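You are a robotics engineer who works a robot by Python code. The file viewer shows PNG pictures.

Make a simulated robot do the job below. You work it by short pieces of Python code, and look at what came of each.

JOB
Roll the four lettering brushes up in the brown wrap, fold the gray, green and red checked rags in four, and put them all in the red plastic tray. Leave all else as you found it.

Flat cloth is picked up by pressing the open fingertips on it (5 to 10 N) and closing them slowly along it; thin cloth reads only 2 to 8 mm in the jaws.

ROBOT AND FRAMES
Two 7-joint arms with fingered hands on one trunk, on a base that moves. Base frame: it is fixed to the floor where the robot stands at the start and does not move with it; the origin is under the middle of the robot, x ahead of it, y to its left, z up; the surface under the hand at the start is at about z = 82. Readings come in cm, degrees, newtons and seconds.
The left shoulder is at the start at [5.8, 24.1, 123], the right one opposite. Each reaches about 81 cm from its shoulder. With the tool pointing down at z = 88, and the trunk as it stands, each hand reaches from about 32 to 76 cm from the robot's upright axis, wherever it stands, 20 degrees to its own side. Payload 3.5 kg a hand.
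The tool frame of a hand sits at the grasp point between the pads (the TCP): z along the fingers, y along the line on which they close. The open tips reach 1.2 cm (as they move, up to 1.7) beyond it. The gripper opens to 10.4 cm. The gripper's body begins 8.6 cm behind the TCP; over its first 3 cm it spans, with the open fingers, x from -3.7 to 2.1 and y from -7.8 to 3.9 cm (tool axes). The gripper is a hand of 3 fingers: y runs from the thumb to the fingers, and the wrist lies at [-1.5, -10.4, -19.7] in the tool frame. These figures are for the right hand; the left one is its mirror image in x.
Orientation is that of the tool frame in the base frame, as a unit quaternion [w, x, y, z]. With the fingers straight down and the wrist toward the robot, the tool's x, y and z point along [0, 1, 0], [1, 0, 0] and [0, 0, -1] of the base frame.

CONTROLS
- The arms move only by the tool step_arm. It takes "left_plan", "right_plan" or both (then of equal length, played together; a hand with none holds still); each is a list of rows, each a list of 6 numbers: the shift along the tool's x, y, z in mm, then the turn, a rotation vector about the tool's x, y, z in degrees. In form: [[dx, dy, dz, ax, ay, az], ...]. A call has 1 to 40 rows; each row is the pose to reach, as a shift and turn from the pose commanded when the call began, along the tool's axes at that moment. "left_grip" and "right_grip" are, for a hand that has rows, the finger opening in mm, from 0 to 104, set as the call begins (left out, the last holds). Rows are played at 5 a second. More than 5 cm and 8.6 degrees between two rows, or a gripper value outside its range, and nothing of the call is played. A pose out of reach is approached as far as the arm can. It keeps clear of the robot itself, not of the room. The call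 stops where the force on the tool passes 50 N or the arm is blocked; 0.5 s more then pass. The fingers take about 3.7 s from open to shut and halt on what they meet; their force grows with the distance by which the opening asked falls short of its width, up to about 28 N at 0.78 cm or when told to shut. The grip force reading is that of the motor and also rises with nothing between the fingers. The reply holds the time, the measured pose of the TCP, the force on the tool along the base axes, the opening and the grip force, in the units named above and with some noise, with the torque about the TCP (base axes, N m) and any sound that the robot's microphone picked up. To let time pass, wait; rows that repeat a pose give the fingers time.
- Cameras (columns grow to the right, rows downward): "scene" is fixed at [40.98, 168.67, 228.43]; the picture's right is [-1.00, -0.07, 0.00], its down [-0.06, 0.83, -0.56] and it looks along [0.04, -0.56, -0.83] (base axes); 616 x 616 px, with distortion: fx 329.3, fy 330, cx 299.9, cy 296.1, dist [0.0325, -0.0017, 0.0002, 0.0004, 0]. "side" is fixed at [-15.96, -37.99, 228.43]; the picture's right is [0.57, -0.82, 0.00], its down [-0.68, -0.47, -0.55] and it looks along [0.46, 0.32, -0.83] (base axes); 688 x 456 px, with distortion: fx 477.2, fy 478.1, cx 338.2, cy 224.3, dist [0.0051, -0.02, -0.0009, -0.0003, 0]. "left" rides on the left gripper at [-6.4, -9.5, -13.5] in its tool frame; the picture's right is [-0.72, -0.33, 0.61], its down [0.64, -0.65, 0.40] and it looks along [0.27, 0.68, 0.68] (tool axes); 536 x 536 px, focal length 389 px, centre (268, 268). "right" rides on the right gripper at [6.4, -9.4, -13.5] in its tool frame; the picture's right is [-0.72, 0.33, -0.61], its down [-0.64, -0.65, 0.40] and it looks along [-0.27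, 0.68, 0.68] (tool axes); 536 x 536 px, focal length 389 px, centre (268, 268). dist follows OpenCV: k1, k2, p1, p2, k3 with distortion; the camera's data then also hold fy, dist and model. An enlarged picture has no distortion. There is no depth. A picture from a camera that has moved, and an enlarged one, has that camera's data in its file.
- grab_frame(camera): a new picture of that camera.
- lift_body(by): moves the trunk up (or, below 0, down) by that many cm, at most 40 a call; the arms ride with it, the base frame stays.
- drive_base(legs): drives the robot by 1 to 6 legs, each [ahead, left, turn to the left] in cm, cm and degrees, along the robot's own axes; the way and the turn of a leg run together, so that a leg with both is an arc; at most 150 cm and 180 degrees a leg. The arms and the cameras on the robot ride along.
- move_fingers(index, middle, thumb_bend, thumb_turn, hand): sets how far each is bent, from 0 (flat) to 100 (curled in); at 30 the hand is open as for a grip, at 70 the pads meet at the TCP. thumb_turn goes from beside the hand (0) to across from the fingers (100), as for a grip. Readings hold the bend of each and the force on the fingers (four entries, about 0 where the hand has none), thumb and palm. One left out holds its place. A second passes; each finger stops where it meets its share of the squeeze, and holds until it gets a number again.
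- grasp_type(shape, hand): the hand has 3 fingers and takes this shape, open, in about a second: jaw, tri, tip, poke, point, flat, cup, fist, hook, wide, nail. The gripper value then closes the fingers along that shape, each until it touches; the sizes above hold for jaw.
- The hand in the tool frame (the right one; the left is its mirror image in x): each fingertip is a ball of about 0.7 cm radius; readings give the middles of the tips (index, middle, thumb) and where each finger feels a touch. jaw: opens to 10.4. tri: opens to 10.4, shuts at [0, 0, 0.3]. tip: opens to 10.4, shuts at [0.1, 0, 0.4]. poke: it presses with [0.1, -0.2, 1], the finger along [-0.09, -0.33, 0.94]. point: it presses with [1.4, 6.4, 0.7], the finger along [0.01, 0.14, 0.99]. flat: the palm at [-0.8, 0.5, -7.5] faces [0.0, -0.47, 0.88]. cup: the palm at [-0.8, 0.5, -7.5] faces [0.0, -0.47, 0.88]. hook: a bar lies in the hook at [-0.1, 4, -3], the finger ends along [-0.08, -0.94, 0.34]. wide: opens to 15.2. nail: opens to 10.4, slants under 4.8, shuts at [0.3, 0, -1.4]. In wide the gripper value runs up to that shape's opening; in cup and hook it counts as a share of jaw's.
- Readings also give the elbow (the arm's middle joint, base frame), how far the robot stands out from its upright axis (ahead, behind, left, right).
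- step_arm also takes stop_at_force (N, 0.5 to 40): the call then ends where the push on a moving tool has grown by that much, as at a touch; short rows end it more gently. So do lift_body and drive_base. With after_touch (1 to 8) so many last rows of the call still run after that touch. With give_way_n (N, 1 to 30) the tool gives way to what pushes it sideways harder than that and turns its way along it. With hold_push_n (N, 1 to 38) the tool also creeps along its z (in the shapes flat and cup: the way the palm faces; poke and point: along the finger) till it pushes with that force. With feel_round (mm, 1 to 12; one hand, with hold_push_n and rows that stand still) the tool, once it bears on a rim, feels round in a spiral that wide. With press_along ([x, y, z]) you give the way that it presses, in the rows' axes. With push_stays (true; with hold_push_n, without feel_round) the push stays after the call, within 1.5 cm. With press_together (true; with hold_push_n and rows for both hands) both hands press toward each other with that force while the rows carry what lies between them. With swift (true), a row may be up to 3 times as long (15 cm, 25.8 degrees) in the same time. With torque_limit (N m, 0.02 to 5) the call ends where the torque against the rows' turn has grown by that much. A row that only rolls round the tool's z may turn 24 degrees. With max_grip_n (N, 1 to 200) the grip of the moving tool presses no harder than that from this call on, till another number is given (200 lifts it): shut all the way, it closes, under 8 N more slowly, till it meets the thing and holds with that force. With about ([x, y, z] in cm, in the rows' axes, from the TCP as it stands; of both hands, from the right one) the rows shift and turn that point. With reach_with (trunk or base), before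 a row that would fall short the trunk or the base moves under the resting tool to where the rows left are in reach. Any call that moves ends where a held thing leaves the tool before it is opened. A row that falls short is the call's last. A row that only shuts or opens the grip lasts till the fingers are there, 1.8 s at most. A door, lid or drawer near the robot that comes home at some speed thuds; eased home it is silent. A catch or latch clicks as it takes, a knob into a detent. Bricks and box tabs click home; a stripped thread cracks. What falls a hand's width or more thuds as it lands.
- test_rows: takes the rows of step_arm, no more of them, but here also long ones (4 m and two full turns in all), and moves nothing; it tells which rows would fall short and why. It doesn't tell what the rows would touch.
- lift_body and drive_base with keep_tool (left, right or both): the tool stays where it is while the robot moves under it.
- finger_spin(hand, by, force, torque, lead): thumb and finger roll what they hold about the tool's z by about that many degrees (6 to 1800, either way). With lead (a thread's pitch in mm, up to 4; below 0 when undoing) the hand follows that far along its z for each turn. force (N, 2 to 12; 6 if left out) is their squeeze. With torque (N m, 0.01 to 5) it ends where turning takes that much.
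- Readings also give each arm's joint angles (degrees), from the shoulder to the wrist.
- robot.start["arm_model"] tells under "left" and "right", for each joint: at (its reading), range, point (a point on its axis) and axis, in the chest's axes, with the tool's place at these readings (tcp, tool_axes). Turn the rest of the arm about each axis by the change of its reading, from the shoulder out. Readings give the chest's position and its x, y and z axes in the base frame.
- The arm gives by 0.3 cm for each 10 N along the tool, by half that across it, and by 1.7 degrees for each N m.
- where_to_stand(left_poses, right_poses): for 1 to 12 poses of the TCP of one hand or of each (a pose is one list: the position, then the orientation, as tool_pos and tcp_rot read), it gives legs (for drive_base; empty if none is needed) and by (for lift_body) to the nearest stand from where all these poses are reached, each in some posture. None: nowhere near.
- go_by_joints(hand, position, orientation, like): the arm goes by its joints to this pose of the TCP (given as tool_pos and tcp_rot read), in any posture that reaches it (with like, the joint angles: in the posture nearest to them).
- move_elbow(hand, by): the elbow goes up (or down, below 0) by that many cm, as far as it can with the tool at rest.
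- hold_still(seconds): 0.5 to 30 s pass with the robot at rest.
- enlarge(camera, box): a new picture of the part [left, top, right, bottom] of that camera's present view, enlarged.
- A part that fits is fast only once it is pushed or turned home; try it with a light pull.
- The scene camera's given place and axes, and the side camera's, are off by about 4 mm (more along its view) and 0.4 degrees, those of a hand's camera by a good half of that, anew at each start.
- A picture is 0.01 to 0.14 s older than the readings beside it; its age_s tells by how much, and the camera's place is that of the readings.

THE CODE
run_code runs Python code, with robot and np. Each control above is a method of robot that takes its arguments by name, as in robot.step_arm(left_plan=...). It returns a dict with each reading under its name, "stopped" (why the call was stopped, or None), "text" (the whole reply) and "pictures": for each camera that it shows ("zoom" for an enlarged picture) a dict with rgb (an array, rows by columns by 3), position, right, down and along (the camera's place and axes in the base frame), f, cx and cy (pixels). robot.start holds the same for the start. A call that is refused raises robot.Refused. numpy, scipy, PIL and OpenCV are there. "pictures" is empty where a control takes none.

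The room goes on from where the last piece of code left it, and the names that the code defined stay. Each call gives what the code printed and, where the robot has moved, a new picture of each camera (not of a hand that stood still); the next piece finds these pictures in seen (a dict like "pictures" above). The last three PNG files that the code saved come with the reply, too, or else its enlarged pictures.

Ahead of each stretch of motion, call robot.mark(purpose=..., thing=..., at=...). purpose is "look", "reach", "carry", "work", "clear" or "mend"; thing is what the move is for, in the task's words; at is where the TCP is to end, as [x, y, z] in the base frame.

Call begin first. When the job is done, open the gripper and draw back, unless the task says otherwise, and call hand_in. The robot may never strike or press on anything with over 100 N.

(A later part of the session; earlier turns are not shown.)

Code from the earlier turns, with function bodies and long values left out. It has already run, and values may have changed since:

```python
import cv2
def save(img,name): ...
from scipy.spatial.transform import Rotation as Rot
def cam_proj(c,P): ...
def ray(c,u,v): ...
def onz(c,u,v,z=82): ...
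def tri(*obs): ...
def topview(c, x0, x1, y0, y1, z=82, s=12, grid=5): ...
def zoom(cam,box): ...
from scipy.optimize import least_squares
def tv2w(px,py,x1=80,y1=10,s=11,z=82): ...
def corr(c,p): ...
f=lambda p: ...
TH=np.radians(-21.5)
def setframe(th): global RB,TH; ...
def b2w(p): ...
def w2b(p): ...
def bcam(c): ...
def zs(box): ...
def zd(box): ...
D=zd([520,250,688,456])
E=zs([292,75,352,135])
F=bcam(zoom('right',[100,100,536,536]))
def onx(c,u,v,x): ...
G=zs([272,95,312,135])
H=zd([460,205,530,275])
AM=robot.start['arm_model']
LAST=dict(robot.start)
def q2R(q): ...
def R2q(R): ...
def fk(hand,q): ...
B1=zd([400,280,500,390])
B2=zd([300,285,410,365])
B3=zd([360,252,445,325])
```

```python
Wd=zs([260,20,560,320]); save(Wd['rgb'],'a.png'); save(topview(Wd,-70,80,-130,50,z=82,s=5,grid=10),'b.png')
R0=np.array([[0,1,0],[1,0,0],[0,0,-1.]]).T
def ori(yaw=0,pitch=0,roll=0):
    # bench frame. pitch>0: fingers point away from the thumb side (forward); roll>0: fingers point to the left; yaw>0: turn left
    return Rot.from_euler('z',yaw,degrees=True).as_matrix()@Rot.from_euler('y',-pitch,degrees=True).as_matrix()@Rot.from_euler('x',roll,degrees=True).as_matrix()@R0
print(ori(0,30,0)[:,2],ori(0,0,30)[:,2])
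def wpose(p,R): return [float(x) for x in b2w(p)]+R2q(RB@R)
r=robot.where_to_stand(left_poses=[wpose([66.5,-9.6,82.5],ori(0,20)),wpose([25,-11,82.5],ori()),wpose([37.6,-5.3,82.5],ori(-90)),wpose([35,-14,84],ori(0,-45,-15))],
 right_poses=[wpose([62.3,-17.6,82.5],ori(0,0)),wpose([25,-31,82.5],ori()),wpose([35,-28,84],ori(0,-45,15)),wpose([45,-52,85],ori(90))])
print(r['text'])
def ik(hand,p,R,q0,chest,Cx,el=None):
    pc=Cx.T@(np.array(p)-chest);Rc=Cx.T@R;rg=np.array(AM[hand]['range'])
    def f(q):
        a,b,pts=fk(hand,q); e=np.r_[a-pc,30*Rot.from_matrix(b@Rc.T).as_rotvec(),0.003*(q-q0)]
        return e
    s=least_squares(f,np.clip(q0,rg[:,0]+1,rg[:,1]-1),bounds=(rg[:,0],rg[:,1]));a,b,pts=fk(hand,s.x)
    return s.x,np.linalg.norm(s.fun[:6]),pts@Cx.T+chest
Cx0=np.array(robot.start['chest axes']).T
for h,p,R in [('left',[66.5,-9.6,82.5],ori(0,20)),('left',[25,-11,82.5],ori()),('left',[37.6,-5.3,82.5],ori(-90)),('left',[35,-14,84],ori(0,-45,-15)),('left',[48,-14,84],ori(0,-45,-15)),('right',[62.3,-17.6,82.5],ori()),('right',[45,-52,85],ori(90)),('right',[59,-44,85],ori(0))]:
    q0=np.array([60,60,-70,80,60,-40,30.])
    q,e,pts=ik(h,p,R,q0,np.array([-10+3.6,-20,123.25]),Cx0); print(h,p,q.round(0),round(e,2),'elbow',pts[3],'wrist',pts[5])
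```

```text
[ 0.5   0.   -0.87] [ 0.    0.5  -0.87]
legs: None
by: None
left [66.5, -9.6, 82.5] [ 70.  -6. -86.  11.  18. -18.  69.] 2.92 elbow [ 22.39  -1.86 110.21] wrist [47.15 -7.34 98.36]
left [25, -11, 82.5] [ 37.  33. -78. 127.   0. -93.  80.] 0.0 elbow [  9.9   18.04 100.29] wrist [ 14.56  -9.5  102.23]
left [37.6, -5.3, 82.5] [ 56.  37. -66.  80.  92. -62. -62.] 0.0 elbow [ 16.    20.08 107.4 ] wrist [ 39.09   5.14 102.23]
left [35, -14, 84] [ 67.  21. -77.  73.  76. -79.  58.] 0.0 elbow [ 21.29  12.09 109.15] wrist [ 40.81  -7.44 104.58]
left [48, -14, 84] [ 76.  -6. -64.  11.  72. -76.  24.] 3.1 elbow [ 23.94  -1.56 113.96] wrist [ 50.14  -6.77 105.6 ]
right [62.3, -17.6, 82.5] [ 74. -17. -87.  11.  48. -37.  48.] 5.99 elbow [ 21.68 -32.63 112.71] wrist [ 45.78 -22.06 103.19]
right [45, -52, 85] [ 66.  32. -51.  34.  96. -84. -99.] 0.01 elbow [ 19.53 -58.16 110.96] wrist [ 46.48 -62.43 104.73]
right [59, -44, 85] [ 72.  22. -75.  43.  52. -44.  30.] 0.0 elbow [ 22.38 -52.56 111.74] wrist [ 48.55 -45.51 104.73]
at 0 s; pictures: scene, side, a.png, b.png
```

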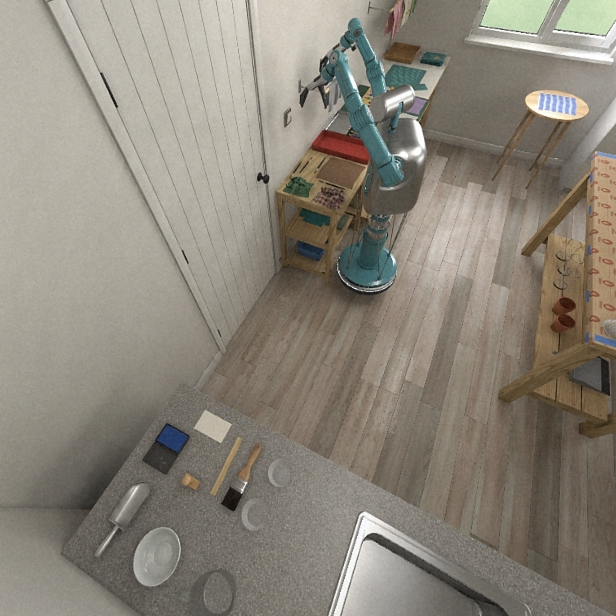

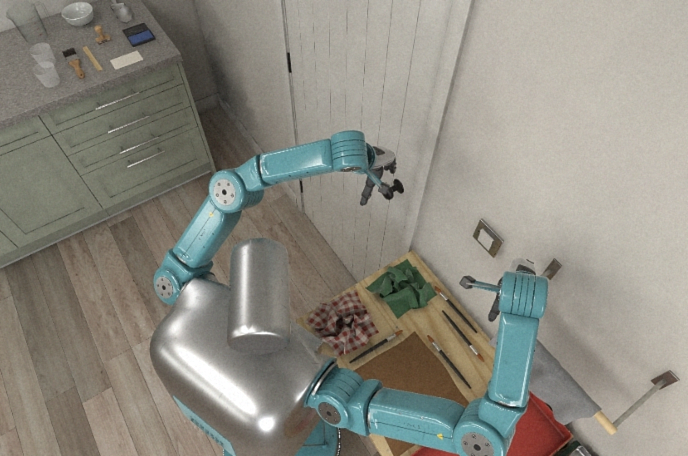

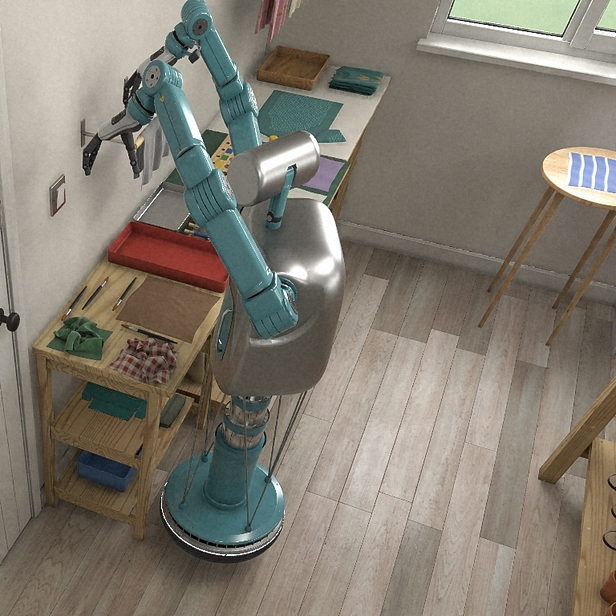

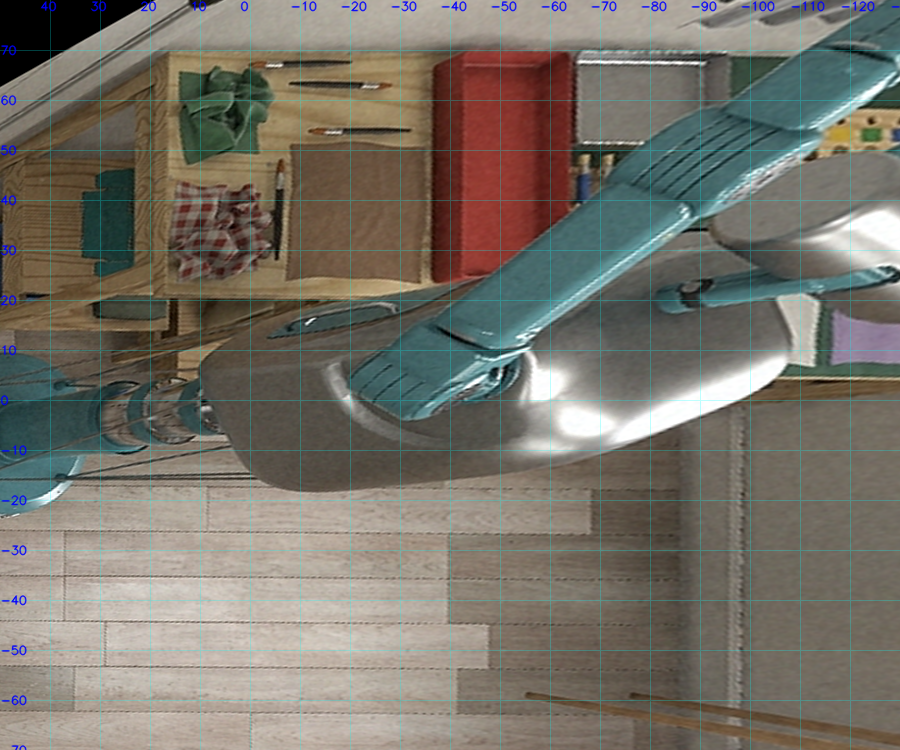

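```python
def upd(r):
    for k,v in r.items():
        if k not in('pictures','text'): LAST[k]=v
    return r
def pose(h): return w2b(LAST[h+'_tool_pos']), RB.T@q2R(LAST[h+'_tcp_rot'])
def force(h): return w2b(LAST[h+'_force'])
def ypr(R):
    e=Rot.from_matrix(R@R0.T).as_euler('ZYX',degrees=True); return np.array([e[0],-e[1],e[2]])
def stance():
    x,y,hd=LAST['robot x, y, heading']; p=w2b([x,y,0]); return np.array([p[0],p[1],hd-np.degrees(TH)])
def st(hs=('left','right'),tips=False):
    print('t',LAST['time_s'],'stopped',LAST.get('stopped'))
    for h in hs:
        p,R=pose(h); print(' ',h,p,'ypr',ypr(R).round(1),'F',force(h),'w',LAST[h+'_width'],'g',LAST[h+'_grasp_force'],'ff',LAST[h+'_finger forces'],'q',LAST[h+'_joint angles'],'el',w2b(LAST[h+'_elbow']).round(0))
        if tips: print('    tips',LAST[h+'_fingertips'],'bend',LAST[h+'_bend'])
def drive_to(u,v,hd=0,**kw):
    s=stance(); d=np.array([u-s[0],v-s[1]]); turn=hd-s[2]; a=np.radians(s[2]+turn/2); c,sn=np.cos(a),np.sin(a)
    k=np.sinc(np.radians(turn/2)/np.pi); leg=[float((c*d[0]+sn*d[1])/k),float((-sn*d[0]+c*d[1])/k),float(turn)]
    r=upd(robot.drive_base(legs=[leg],**kw)); print('leg',np.round(leg,1),'stance',stance(),r['stopped']); return r
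robot.mark(purpose='reach',thing='lettering brushes',at=[float(x) for x in b2w([39,-23,140])])
r=drive_to(-7.5,-17); print(r['text']); st()
```

```text
leg [-10.9 -15.4 -21.8] stance [ -7.71 -16.8   -0.8 ] None
time_s: 1.9
left_tool_pos: [27.36, -36.05, 140.51]
left_tcp_rot: [0.0, 0.83, 0.558, 0.0]
left_force: [0.1, 0.0, 0.1]
left_torque: [0.01, 0.01, -0.01]
left_width: 10.37
left_grasp_force: 0.1
left_shape: jaw
left_bend: [30.0, 30.0, 30.0, 97.0]
left_finger forces: [0.0, 0.0, 0.0, 0.0, 0.0, 0.1]
left_fingertips: [[-0.69, 5.85, 0.23], [1.07, 5.88, 0.44], [0.04, -5.85, 0.21]]
left_joint angles: [147.7, -9.3, -91.6, 44.8, 102.9, -97.4, 54.8]
left_elbow: [15.1, -6.8, 145.9]
right_tool_pos: [5.99, -66.17, 139.42]
right_tcp_rot: [0.0, 0.83, 0.558, 0.0]
right_force: [-0.2, -0.8, 0.0]
right_torque: [0.09, -0.01, 0.05]
right_width: 10.37
right_grasp_force: 0.0
right_shape: jaw
right_bend: [30.0, 30.0, 30.0, 97.0]
right_finger forces: [0.0, 0.0, 0.1, 0.1, 0.1, 0.0]
right_fingertips: [[0.56, 5.77, 0.36], [-1.06, 5.91, 0.37], [0.03, -5.85, 0.23]]
right_joint angles: [161.4, 65.3, -99.0, 85.5, 100.6, -107.6, 20.9]
right_elbow: [-20.8, -64.2, 136.6]
trunk travel left (down, up): [-32.7, 42.8]
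robot x, y, heading: [-13.33, -12.81, -22.3]
stands out: [54.0, 24.0, 30.0, 56.0]
chest position: [-9.94, -14.35, 123.25]
chest axes: [[0.9207, -0.3753, -0.1068], [0.3775, 0.926, 0.0006], [0.0986, -0.0408, 0.9943]]
t 1.9 stopped None
  left [ 38.67 -23.51 140.51] ypr [-0.7 -0.   0. ] F [0.09 0.04 0.1 ] w 10.37 g 0.1 ff [0.0, 0.0, 0.0, 0.0, 0.0, 0.1] q [147.7, -9.3, -91.6, 44.8, 102.9, -97.4, 54.8] el [ 17.  -1. 146.]
  right [ 29.82 -59.37 139.42] ypr [-0.7 -0.   0. ] F [ 0.11 -0.82  0.  ] w 10.37 g 0.0 ff [0.0, 0.0, 0.1, 0.1, 0.1, 0.0] q [161.4, 65.3, -99.0, 85.5, 100.6, -107.6, 20.9] el [  4. -67. 137.]
at 2 s; pictures: scene, right, left, side
```

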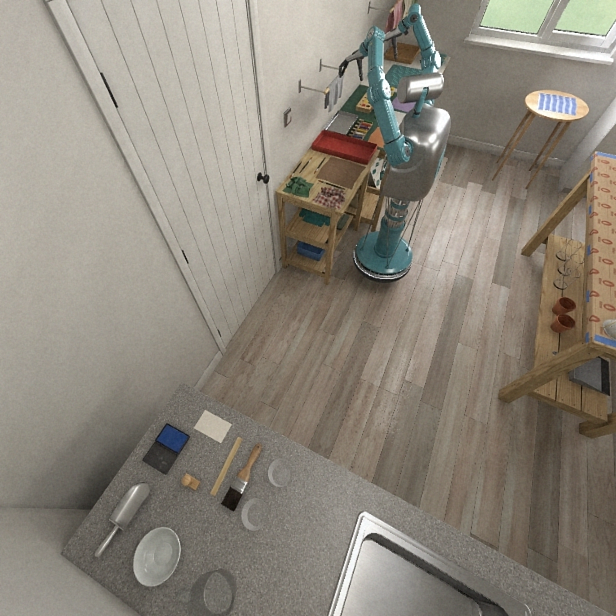

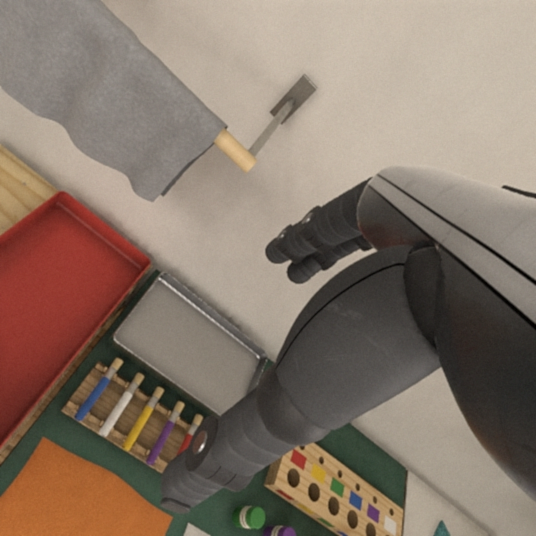

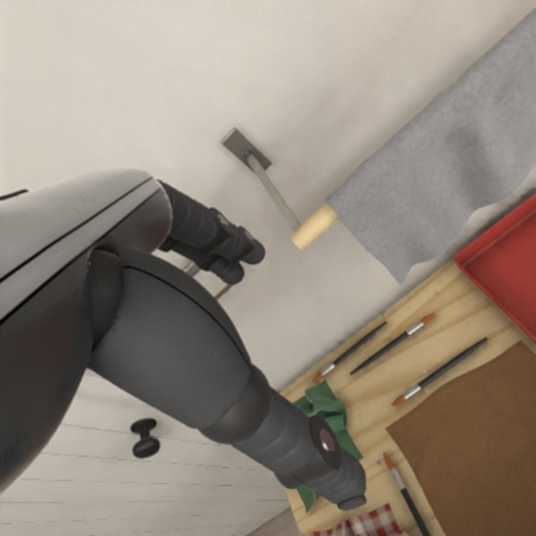

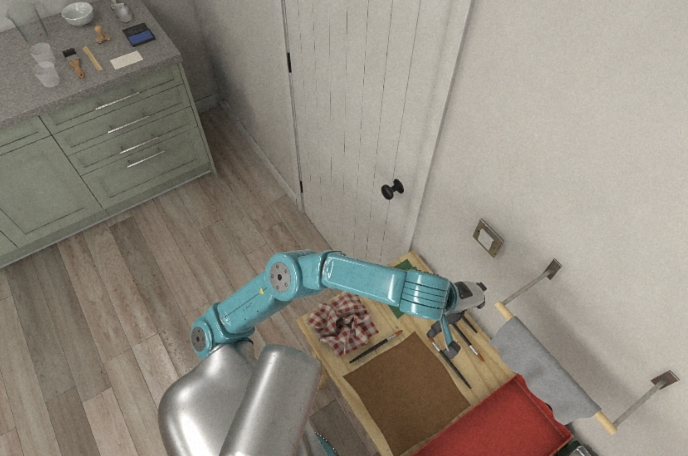

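```python
from scipy.spatial.transform import Slerp
from scipy.ndimage import gaussian_filter1d
def cmd_pose(h): return pose(h)
def to_rows(h,poses,base=None):
    p0,Rr=base if base is not None else cmd_pose(h)
    return [[float(x) for x in np.r_[10*Rr.T@(p-p0),np.degrees(Rot.from_matrix(Rr.T@R).as_rotvec())]] for p,R in poses]
def dense(way,n=400,wr=0.5,smooth=1.5):
    # way: list of (p,R). polyline with rounded corners; returns p(n,3), rotvec-relative, arclength
    P=np.array([w[0] for w in way],float);Rs=Rot.from_matrix([w[1] for w in way])
    seg=np.array([max(np.linalg.norm(P[i+1]-P[i]),wr*np.degrees((Rs[i].inv()*Rs[i+1]).magnitude()),1e-3) for i in range(len(P)-1)])
    s=np.r_[0,np.cumsum(seg)];t=np.linspace(0,s[-1],n)
    p=np.stack([np.interp(t,s,P[:,k]) for k in range(3)],1); rv=(Rs[0].inv()*Slerp(s,Rs)(np.clip(t,0,s[-1]))).as_rotvec()
    X=np.c_[p,rv]
    if smooth>0 and len(way)>2:
        sg=min(smooth/(s[-1]/n),n/8); m=n-1
        Xe=np.r_[2*X[0]-X[m:0:-1],X,2*X[-1]-X[-2::-1]]
        X=gaussian_filter1d(Xe,sg,axis=0)[m:m+n]
    return X[:,:3],Rs[0]*Rot.from_rotvec(X[:,3:]),s[-1]
def ease(n,a=0.3,e0=True,e1=True):
    t=(np.arange(2000)+.5)/2000; v=np.ones(2000)
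    if e0: v=np.minimum(v,0.15+0.85*t/a)
    if e1: v=np.minimum(v,0.15+0.85*(1-t)/a)
    c=np.r_[0,np.cumsum(v)];c/=c[-1]
    return np.interp(np.arange(1,n+1)/n,np.linspace(0,1,2001),c), 1/v.mean()
def plan(L=None,R=None,speed=15,n=None,smooth=1.5,e0=True,e1=True,hold=0,lead=0):
    D={}
    for h,w in(('left',L),('right',R)):
        if w is not None: D[h]=dense([cmd_pose(h)]+[(np.array(p,float),Rr) for p,Rr in w],smooth=smooth)
    Lmax=max(d[2] for d in D.values()); k=ease(10,e0=e0,e1=e1)[1]
    if n is None: n=int(np.ceil(Lmax*k/(speed/5)))
    n=max(1,min(n,40-hold-lead)); u=ease(n,e0=e0,e1=e1)[0]; out={}
    for h,(p,Rs,l) in D.items():
        x=u*(len(p)-1); i=np.arange(len(p))
        pp=np.stack([np.interp(x,i,p[:,k]) for k in range(3)],1); rr=Slerp(i,Rs)(np.clip(x,0,i[-1])).as_matrix()
        ps=[cmd_pose(h)]*lead+list(zip(pp,rr)); ps+=[ps[-1]]*hold
        out[h+'_plan']=to_rows(h,ps)
    return out
PICS={}
def go(L=None,R=None,speed=15,n=None,smooth=1.5,e0=True,e1=True,hold=0,lead=0,lg=None,rg=None,test=False,quiet=False,**kw):
    pl=plan(L,R,speed,n,smooth,e0,e1,hold,lead)
    if test:
        r=robot.test_rows(**pl); print(len(list(pl.values())[0]),'rows:',r['text']); return r
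    if lg is not None: pl['left_grip']=float(lg)
    if rg is not None: pl['right_grip']=float(rg)
    r=upd(robot.step_arm(**pl,**kw))
    if not quiet: st([h for h,w in(('left',L),('right',R)) if w is not None])
    extra=[l for l in r['text'].split('\n') if l.split(':')[0] not in r]
    if extra and not quiet: print('  >>',extra)
    return r
def mark(purpose,thing,at): robot.mark(purpose=purpose,thing=thing,at=[float(x) for x in b2w(at)])
go(L=[([42,-18,110],ori()),([51,-21.5,90],ori())],R=[([27,-52,102],ori(30))],speed=20,test=True)
for w in [([53.2,-21.5,82.5],ori()),([62.3,-17.6,82.5],ori(0,5)),([66.5,-9.6,82.5],ori(0,12)),([66.5,-9.6,82.5],ori(0,20)),([37.6,-5.3,82.5],ori(-90)),([25,-11,82.5],ori()),([38,-15,84],ori(0,-50,-18))]:
    print(w[0],robot.test_rows(left_plan=to_rows('left',[(np.array([42,-18,105.]),ori()),(np.array(w[0]),w[1])]))['text'])
Zr=bcam(zoom('right',[0,0,300,300])); save(Zr['rgb'],'a.png')
Zl=bcam(zoom('left',[236,0,536,300])); save(Zl['rgb'],'b.png')
E=zs([292,55,372,135]); save(E['rgb'],'c.png')
```

```text
18 rows: every row is in reach
left fingertips at the last pose, as now bent (base frame): [[44.8, -41.3, 89.7], [45.5, -39.8, 89.6], [34.2, -36.5, 89.8]]
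right fingertips at the last pose, as now bent (base frame): [[11.7, -56.8, 101.7], [12.1, -58.4, 101.6], [0.3, -59.1, 101.8]]
[53.2, -21.5, 82.5] every row is in reach
left fingertips at the last pose, as now bent (base frame): [[46.9, -42.1, 82.2], [47.6, -40.6, 82.1], [36.2, -37.3, 82.3]]
[62.3, -17.6, 82.5] left hand would fall short: row 2 (row 2: the arm is stretched; short by 3.3 cm and 1.0 degrees; the last pose is in reach with the trunk moved by -15.0 cm; with reach_with the robot looks for a place from which the rows are in reach)
left fingertips at the last pose, as now bent (base frame): [[56.8, -41.9, 82.7], [57.5, -40.3, 82.6], [46.1, -37.0, 81.8]]
[66.5, -9.6, 82.5] left hand would fall short: row 2 (row 2: the arm is stretched; short by 3.1 cm and 1.0 degrees; the last pose is in reach with the trunk moved by -15.0 cm; with reach_with the robot looks for a place from which the rows are in reach)
left fingertips at the last pose, as now bent (base frame): [[63.5, -35.9, 83.4], [64.3, -34.4, 83.3], [53.1, -31.2, 81.1]]
[66.5, -9.6, 82.5] left hand would fall short: row 2 (row 2: the arm is stretched; short by 1.7 cm and 1.0 degrees; the last pose is in reach with the trunk moved by -10.0 cm; with reach_with the robot looks for a place from which the rows are in reach)
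left fingertips at the last pose, as now bent (base frame): [[63.4, -35.8, 84.2], [64.1, -34.3, 84.1], [53.3, -31.3, 80.3]]
[37.6, -5.3, 82.5] every row is in reach
left fingertips at the last pose, as now bent (base frame): [[30.4, -23.9, 82.2], [32.0, -24.6, 82.1], [35.3, -13.2, 82.3]]
[25, -11, 82.5] every row is in reach
left fingertips at the last pose, as now bent (base frame): [[24.5, -22.1, 82.2], [25.2, -20.5, 82.1], [13.8, -17.2, 82.3]]
[38, -15, 84] every row is in reach
left fingertips at the last pose, as now bent (base frame): [[33.1, -29.8, 79.5], [33.3, -28.2, 79.0], [26.2, -26.5, 88.4]]
at 2 s; pictures: scene, side, a.png, b.png, c.png
```

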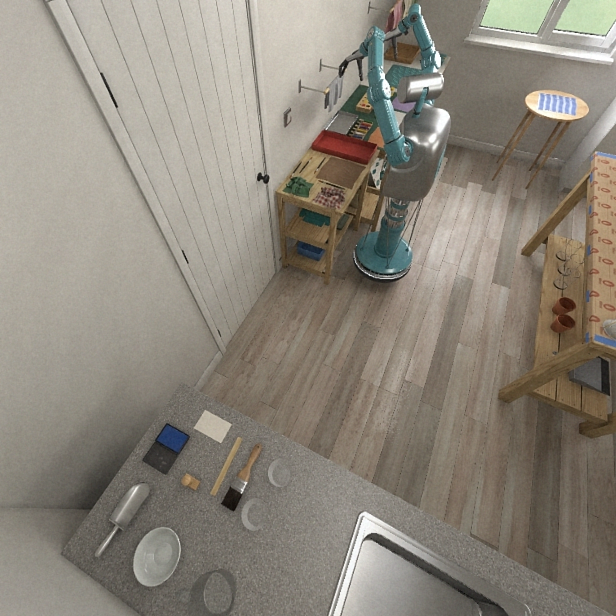

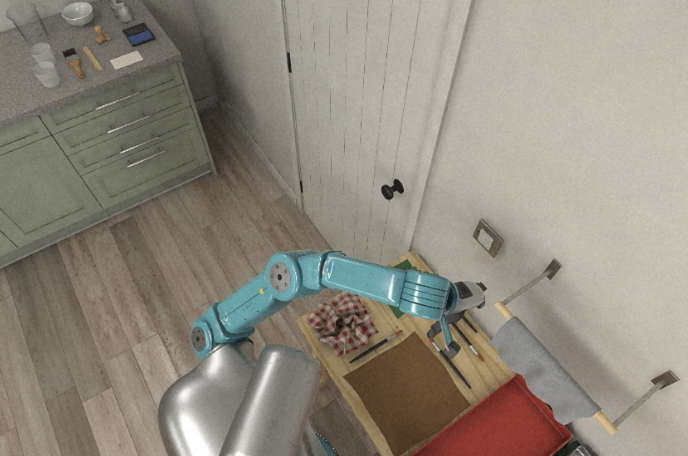

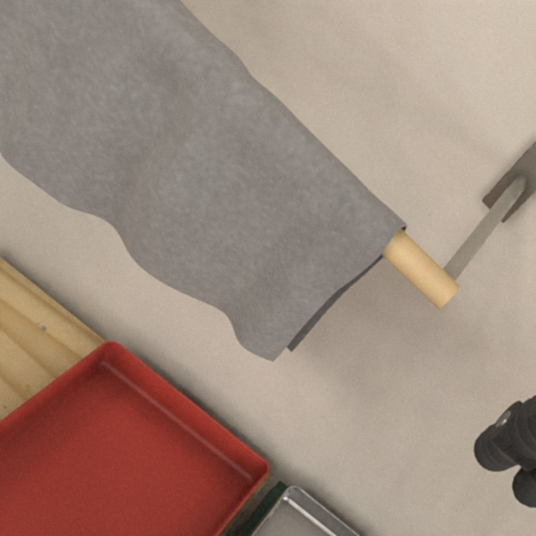

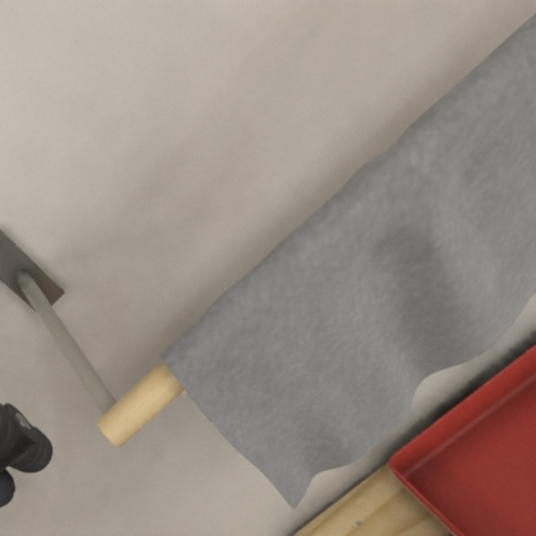

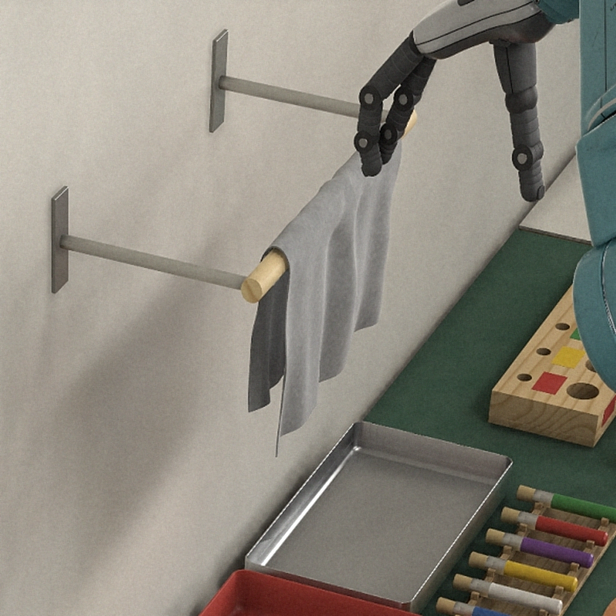

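```python
print('gray FL',tri((Zl,295,508),(E,276,456)),'FR',tri((Zr,274,361),(E,378,323)),'TR',tri((Zr,405,227),(E,398,140)),'TL',tri((Zl,161,356),(E,274,248)))
print('rail ends',tri((Zl,109,434),(E,250,290)),tri((Zr,450,297),(E,414,120)))
print('tray far-left rim',tri((Zl,389,463),(Zr,110,341),(E,240,571)),'far right',tri((Zr,270,470),(D,421,408)))
mark('reach','lettering brushes',[38.7,-23.5,125.5])
r=upd(robot.lift_body(by=-15)); st(); print(w2b(LAST['chest position']),LAST['chest axes'],LAST['stands out'])
r=upd(robot.grasp_type(shape='nail',hand='left')); st(['left'],True)
for w in [([53.2,-21.5,82.5],ori()),([62.3,-17.6,82.5],ori(0,0)),([66.5,-9.6,82.5],ori(0,8)),([66.5,-9.6,82.5],ori(0,14)),([37.6,-5.3,82.5],ori(-90)),([25,-11,82.5],ori()),([32,-21,83.5],ori()),([38,-15,84],ori(0,-50,-18))]:
    print(w[0],robot.test_rows(left_plan=to_rows('left',[(np.array([42,-18,100.]),ori()),(np.array(w[0]),w[1])]))['text'].split('\n')[0])
```

```text
gray FL (array([ 52.6 , -27.9 , 114.68]), [0.24, 0.24]) FR (array([ 52.81, -50.72, 115.49]), [0.57, 0.57]) TR (array([ 52.91, -51.57, 129.99]), [0.9, 0.9]) TL (array([ 54.11, -28.42, 130.42]), [0.34, 0.34])
rail ends (array([ 54.04, -23.86, 129.14]), [0.19, 0.19]) (array([ 52.9 , -55.9 , 129.35]), [0.4, 0.4])
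tray far-left rim (array([ 59.58, -37.25,  97.76]), [2.23, 1.67, 0.85]) far right (array([ 65.18, -56.95,  88.45]), [0.33, 0.33])
t 4.3 stopped None
  left [ 38.54 -23.45 125.64] ypr [-0.7  0.   0.3] F [0.15 0.17 0.1 ] w 10.37 g 0.1 ff [0.0, 0.0, 0.0, 0.1, 0.0, 0.0] q [145.4, -8.2, -62.1, 58.0, 78.3, -115.4, 64.5] el [ 25.  -0. 128.]
  right [ 30.09 -59.3  124.41] ypr [-0.7  0.1 -0.1] F [ 0.17 -0.15 -0.1 ] w 10.37 g 0.0 ff [0.0, 0.1, 0.0, 0.1, 0.0, 0.0] q [169.0, 69.4, -90.0, 91.6, 101.2, -115.4, 24.6] el [  8. -68. 120.]
[  1.01 -17.02 108.3 ] [[0.8974, -0.3661, -0.2463], [0.3777, 0.9259, -0.0001], [0.2281, -0.093, 0.9692]] [54.0, 24.0, 30.0, 57.0]
t 5.2 stopped None
  left [ 38.65 -23.46 125.55] ypr [-0.7  0.   0.3] F [0.  0.  0.2] w 9.79 g 0.1 ff [0.1, 0.0, 0.0, 0.0, 0.0, 0.0] q [145.3, -8.2, -62.1, 58.1, 78.3, -115.4, 64.5] el [ 25.  -0. 128.]
    tips [[-0.07, 5.83, 0.15], [0.92, -0.35, -4.56], [0.04, -5.85, 0.21]] bend [31.0, 92.0, 30.0, 97.0]
[53.2, -21.5, 82.5] every row is in reach
[62.3, -17.6, 82.5] every row is in reach
[66.5, -9.6, 82.5] every row is in reach
[66.5, -9.6, 82.5] every row is in reach
[37.6, -5.3, 82.5] every row is in reach
[25, -11, 82.5] left hand would fall short: row 2 (row 2: joint 4 at its end (1 is at the shoulder); short by 5.2 cm and 0.0 degrees; the last pose is in reach with the trunk moved by 15.0 cm; with reach_with the robot looks for a place from which the rows are in reach)
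[32, -21, 83.5] every row is in reach
[38, -15, 84] every row is in reach
at 5 s; pictures: scene, right, left, side
```

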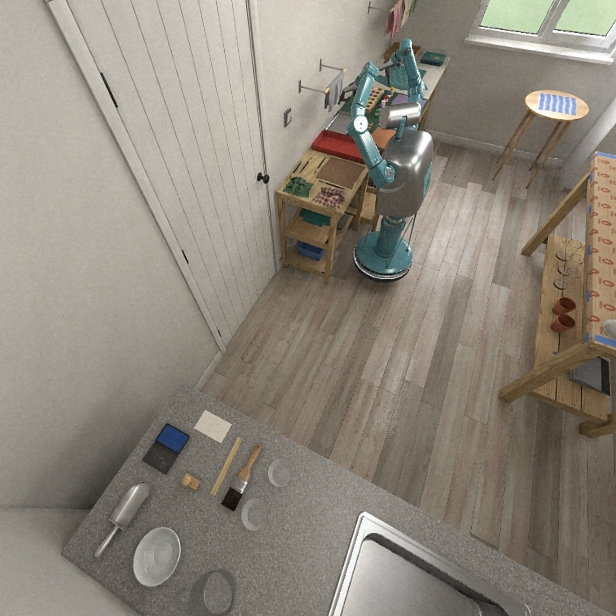

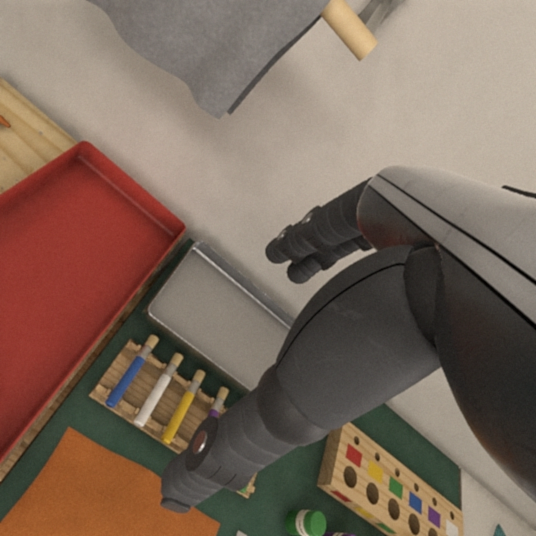

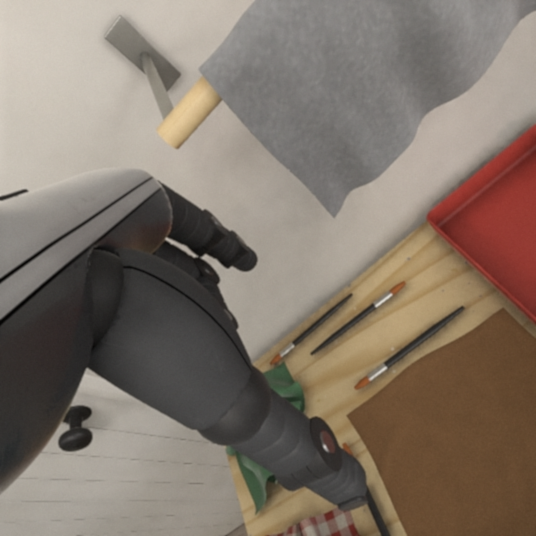

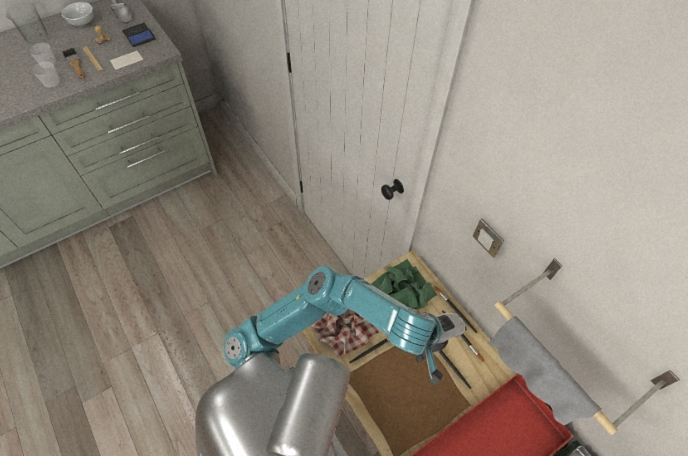

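```python
Lw=[([41,-22,101],ori()),([53.2,-21.5,86],ori())]; Rw=[([32,-50,99],ori(55))]
r=go(L=Lw,R=Rw,speed=20,smooth=4,test=True)
if 'every row' in r['text']:
    mark('reach','lettering brush',[53.2,-21.5,86])
    go(L=Lw,R=Rw,speed=20,smooth=4,lg=24); st(['left'],True)
    Zl=bcam(zoom('left',[200,150,536,486])); save(Zl['rgb'],'a.png')
    E=zs([290,135,345,190]); save(E['rgb'],'b.png')
```

```text
15 rows: every row is in reach
left fingertips at the last pose, as now bent (base frame): [[47.0, -41.8, 85.7], [41.6, -38.7, 90.6], [36.1, -37.5, 85.7]]
right fingertips at the last pose, as now bent (base frame): [[15.9, -54.5, 98.7], [16.9, -55.8, 98.6], [6.5, -61.4, 98.8]]
t 10.7 stopped None
  left [ 53.22 -21.65  85.9 ] ypr [ 0.1 -0.   0. ] F [-0.13  0.06  0.5 ] w 2.4 g 0.1 ff [0.0, 0.0, 0.1, 0.0, 0.1, 0.0] q [109.7, 3.9, -101.4, 80.6, 59.8, -73.9, 85.1] el [ 33.   6. 110.]
  right [ 31.89 -49.96  99.02] ypr [55.  -0.3 -0. ] F [ 0.05 -0.41  0.4 ] w 10.37 g 0.0 ff [0.0, 0.1, 0.0, 0.0, 0.1, 0.0] q [132.0, 91.8, -93.5, 123.8, 116.2, -75.9, -20.4] el [  4. -71. 108.]
t 10.7 stopped None
  left [ 53.22 -21.65  85.9 ] ypr [ 0.1 -0.   0. ] F [-0.13  0.06  0.5 ] w 2.4 g 0.1 ff [0.0, 0.0, 0.1, 0.0, 0.1, 0.0] q [109.7, 3.9, -101.4, 80.6, 59.8, -73.9, 85.1] el [ 33.   6. 110.]
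    tips [[-0.24, 2.0, -1.26], [0.91, -0.43, -4.72], [-0.18, -1.98, -1.53]] bend [71.0, 93.0, 50.0, 100.0]
at 11 s; pictures: scene, right, left, side, a.png, b.png
```

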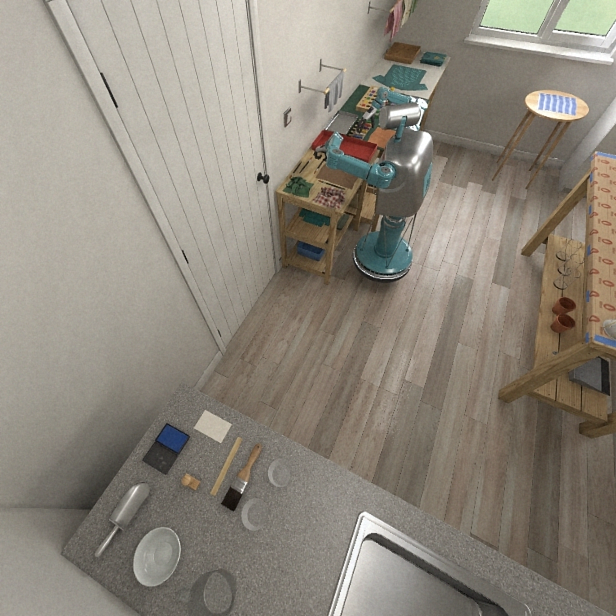

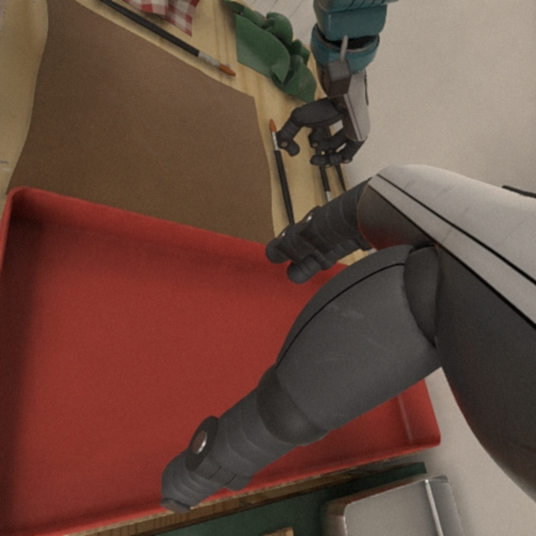

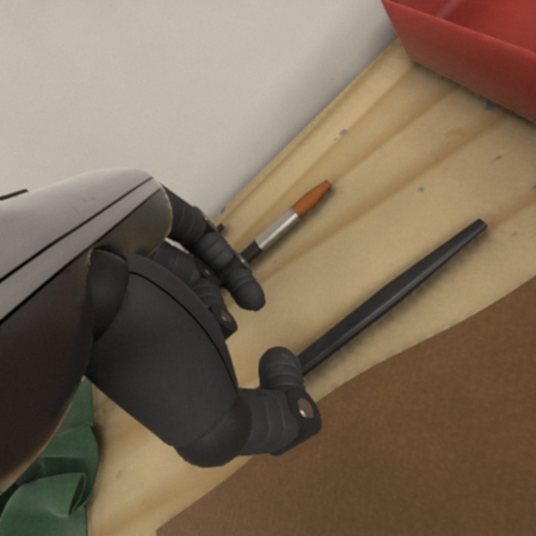

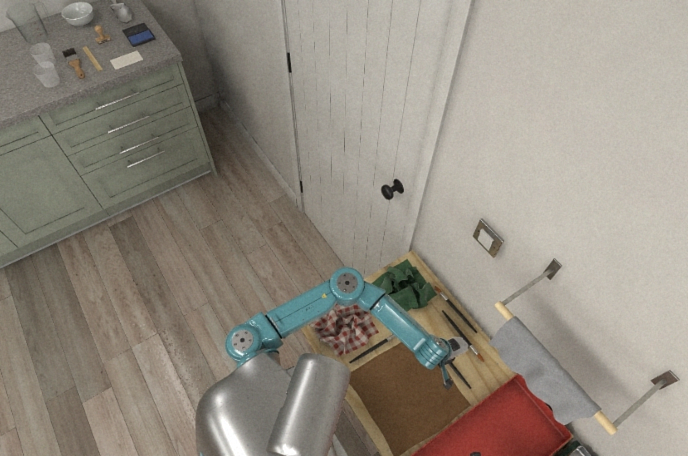

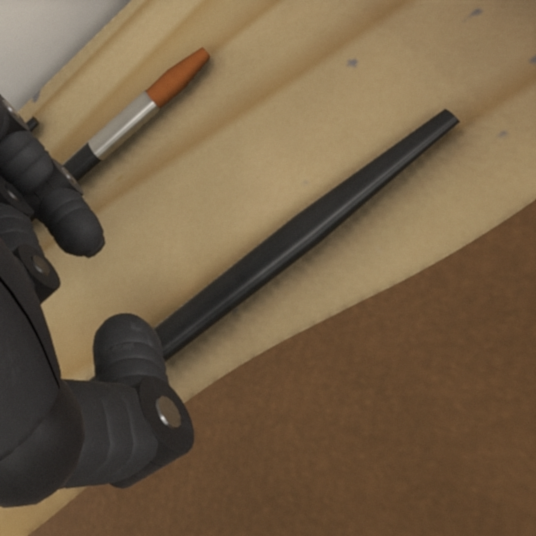

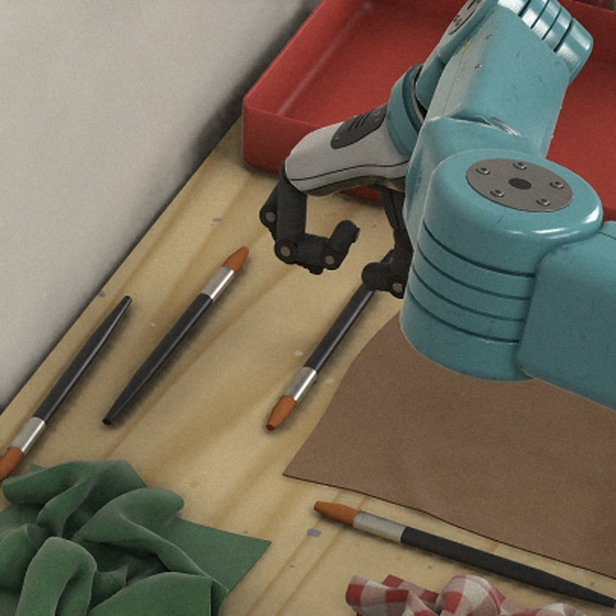

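```python
def sideview(c,v,u0,u1,z0,z1,s=25,grid=1,lab=2):
    H=int((z1-z0)*s);Wd=int((u1-u0)*s)
    Z=z1-(np.arange(H)+.5)/s; U=u0+(np.arange(Wd)+.5)/s
    P=np.stack([np.repeat(U[None],H,0),np.full((H,Wd),v),np.repeat(Z[:,None],Wd,1)],-1)
    uv=cam_proj(c,P).astype(np.float32)
    im=cv2.remap(np.ascontiguousarray(c['rgb']),uv[...,0],uv[...,1],cv2.INTER_CUBIC); ov=im.copy()
    for z in np.arange(np.ceil(z0),z1,grid): cv2.line(ov,(0,int((z1-z)*s)),(Wd,int((z1-z)*s)),(0,255,255),1)
    for u in np.arange(np.ceil(u0),u1,grid): cv2.line(ov,(int((u-u0)*s),0),(int((u-u0)*s),H),(0,255,255),1)
    im=cv2.addWeighted(im,.85,ov,.15,0)
    for z in np.arange(np.ceil(z0),z1,lab): cv2.putText(im,'%g'%z,(0,int((z1-z)*s)+4),cv2.FONT_HERSHEY_SIMPLEX,.4,(0,0,255),1,cv2.LINE_AA)
    for u in np.arange(np.ceil(u0),u1,lab): cv2.putText(im,'%g'%u,(int((u-u0)*s)-8,10),cv2.FONT_HERSHEY_SIMPLEX,.4,(0,0,255),1,cv2.LINE_AA)
    return im
print('C end',onz(Zl,451,117,82.6),'C mid',onz(Zl,230,290,82.6),onz(Zl,170,337,82.6),'B tip',onz(Zl,207,51,82.6),'B',onz(Zl,95,153,82.6),'A end',onz(Zl,35,122,82.6))
print('C end tri',tri((Zl,451,117),(B1,*cam_proj(B1,[53.2,-31.45,82.6]))))
Zr=bcam(zoom('right',[240,40,400,200])); save(sideview(Zr,-21.7,40,66,80,106),'a.png'); save(sideview(E,-21.7,40,66,80,106),'b.png')
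```

```text
C end [ 53.86 -31.54  82.6 ] C mid [ 53.79 -23.45  82.6 ] [ 53.77 -20.91  82.6 ] B tip [ 62.89 -27.68  82.6 ] B [ 62.92 -21.46  82.6 ] A end [ 67.55 -19.41  82.6 ]
C end tri (array([ 52.92, -31.39,  83.85]), [0.22, 0.22])
at 11 s; pictures: a.png, b.png
```

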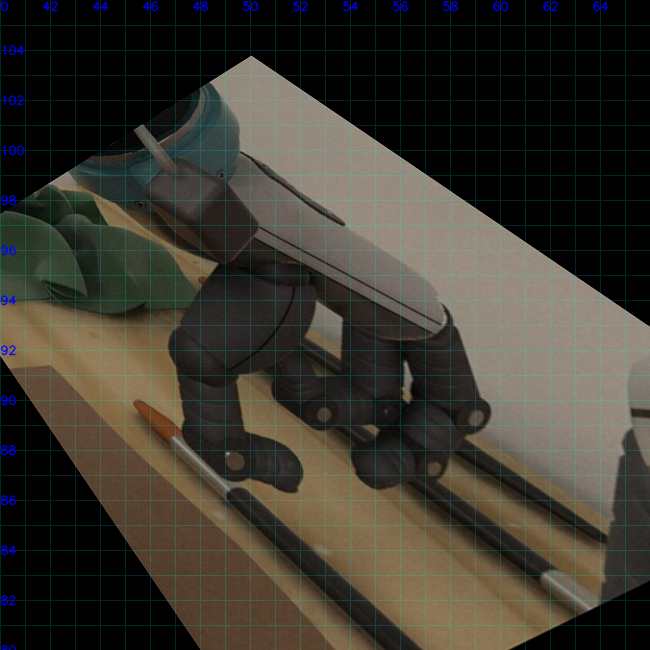

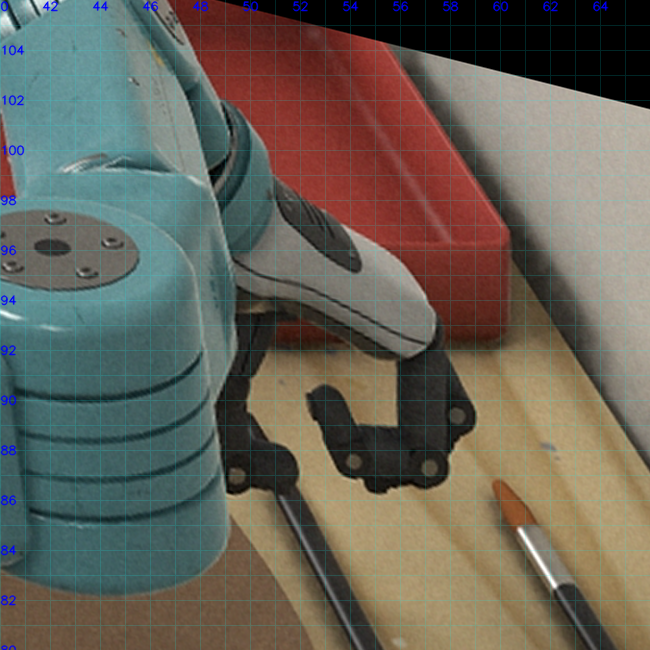

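```python
def still(n): return [[0.]*6 for _ in range(n)]
def call(**kw):
    r=upd(robot.step_arm(**kw)); st([h for h in('left','right') if h+'_plan' in kw],True)
    extra=[l for l in r['text'].split('\n') if l.split(':')[0] not in r]
    if extra: print('  >>',extra)
    return r
mark('reach','lettering brush',[53.5,-20.8,81.6])
go(L=[([53.5,-20.8,82.5],ori())],speed=8,e1=True)
call(left_plan=still(5),hold_push_n=3)
Pt=pose('left')[0].copy()
Zt=bcam(zoom('left',[200,200,400,400])); save(Zt['rgb'],'a.png')
call(left_plan=still(6),left_grip=0,max_grip_n=5,hold_push_n=3)
mark('carry','lettering brush',[36.6,-20.6,83])
p,R=pose('left'); go(L=[(p+[0,0,2.4],R)],n=3,e1=False); st(['left'],True)
Zl=bcam(zoom('left',[200,200,400,400])); save(Zl['rgb'],'b.png')
Zr=bcam(zoom('right',[220,60,380,220])); save(Zr['rgb'],'c.png')
```

```text
t 11.7 stopped None
  left [ 53.52 -20.89  82.54] ypr [ 0.1  0.  -0.2] F [-0.56 -0.22  0.  ] w 2.4 g 0.0 ff [0.0, 0.0, 0.0, 0.0, 0.0, 0.0] q [107.0, 4.5, -104.3, 80.4, 57.0, -70.7, 86.9] el [ 34.   6. 108.]
t 13.1 stopped None
  left [ 53.53 -20.88  81.96] ypr [ 0.1  0.  -0.2] F [-0.33  0.3   0.2 ] w 2.4 g 0.1 ff [0.0, 0.0, 0.0, 0.1, 0.1, 0.0] q [106.5, 4.4, -104.6, 80.2, 56.4, -70.5, 87.2] el [ 34.   6. 108.]
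    tips [[-0.24, 2.0, -1.26], [0.91, -0.43, -4.72], [-0.18, -1.98, -1.53]] bend [71.0, 93.0, 50.0, 100.0]
t 15.7 stopped None
  left [ 53.52 -20.92  82.04] ypr [ 0.1  0.  -0.2] F [-0.69 -0.16  4.4 ] w 0.0 g 5.1 ff [0.1, 0.0, 0.1, 0.1, 4.7, 0.0] q [106.5, 4.4, -104.5, 80.2, 56.4, -70.4, 87.2] el [ 34.   6. 108.]
    tips [[-0.4, 0.14, -1.51], [0.94, -0.23, -5.69], [-0.19, -1.0, -1.61]] bend [77.0, 100.0, 100.0, 100.0]
t 16.5 stopped stopped in row 3 (left hand): the held thing left the tool; the commanded pose is now the measured one
  left [ 53.47 -20.87  83.91] ypr [ 0.1  0.  -0.2] F [-0.15 -0.17 -0.2 ] w 0.0 g 5.1 ff [0.0, 0.0, 0.0, 0.0, 0.0, 0.0] q [108.1, 4.9, -102.9, 81.1, 57.9, -72.1, 86.1] el [ 34.   6. 109.]
t 16.5 stopped stopped in row 3 (left hand): the held thing left the tool; the commanded pose is now the measured one
  left [ 53.47 -20.87  83.91] ypr [ 0.1  0.  -0.2] F [-0.15 -0.17 -0.2 ] w 0.0 g 5.1 ff [0.0, 0.0, 0.0, 0.0, 0.0, 0.0] q [108.1, 4.9, -102.9, 81.1, 57.9, -72.1, 86.1] el [ 34.   6. 109.]
    tips [[-0.39, 0.2, -1.4], [0.94, -0.23, -5.69], [-0.29, -0.93, -1.65]] bend [77.0, 100.0, 50.0, 100.0]
at 17 s; pictures: scene, left, side, a.png, b.png, c.png
```

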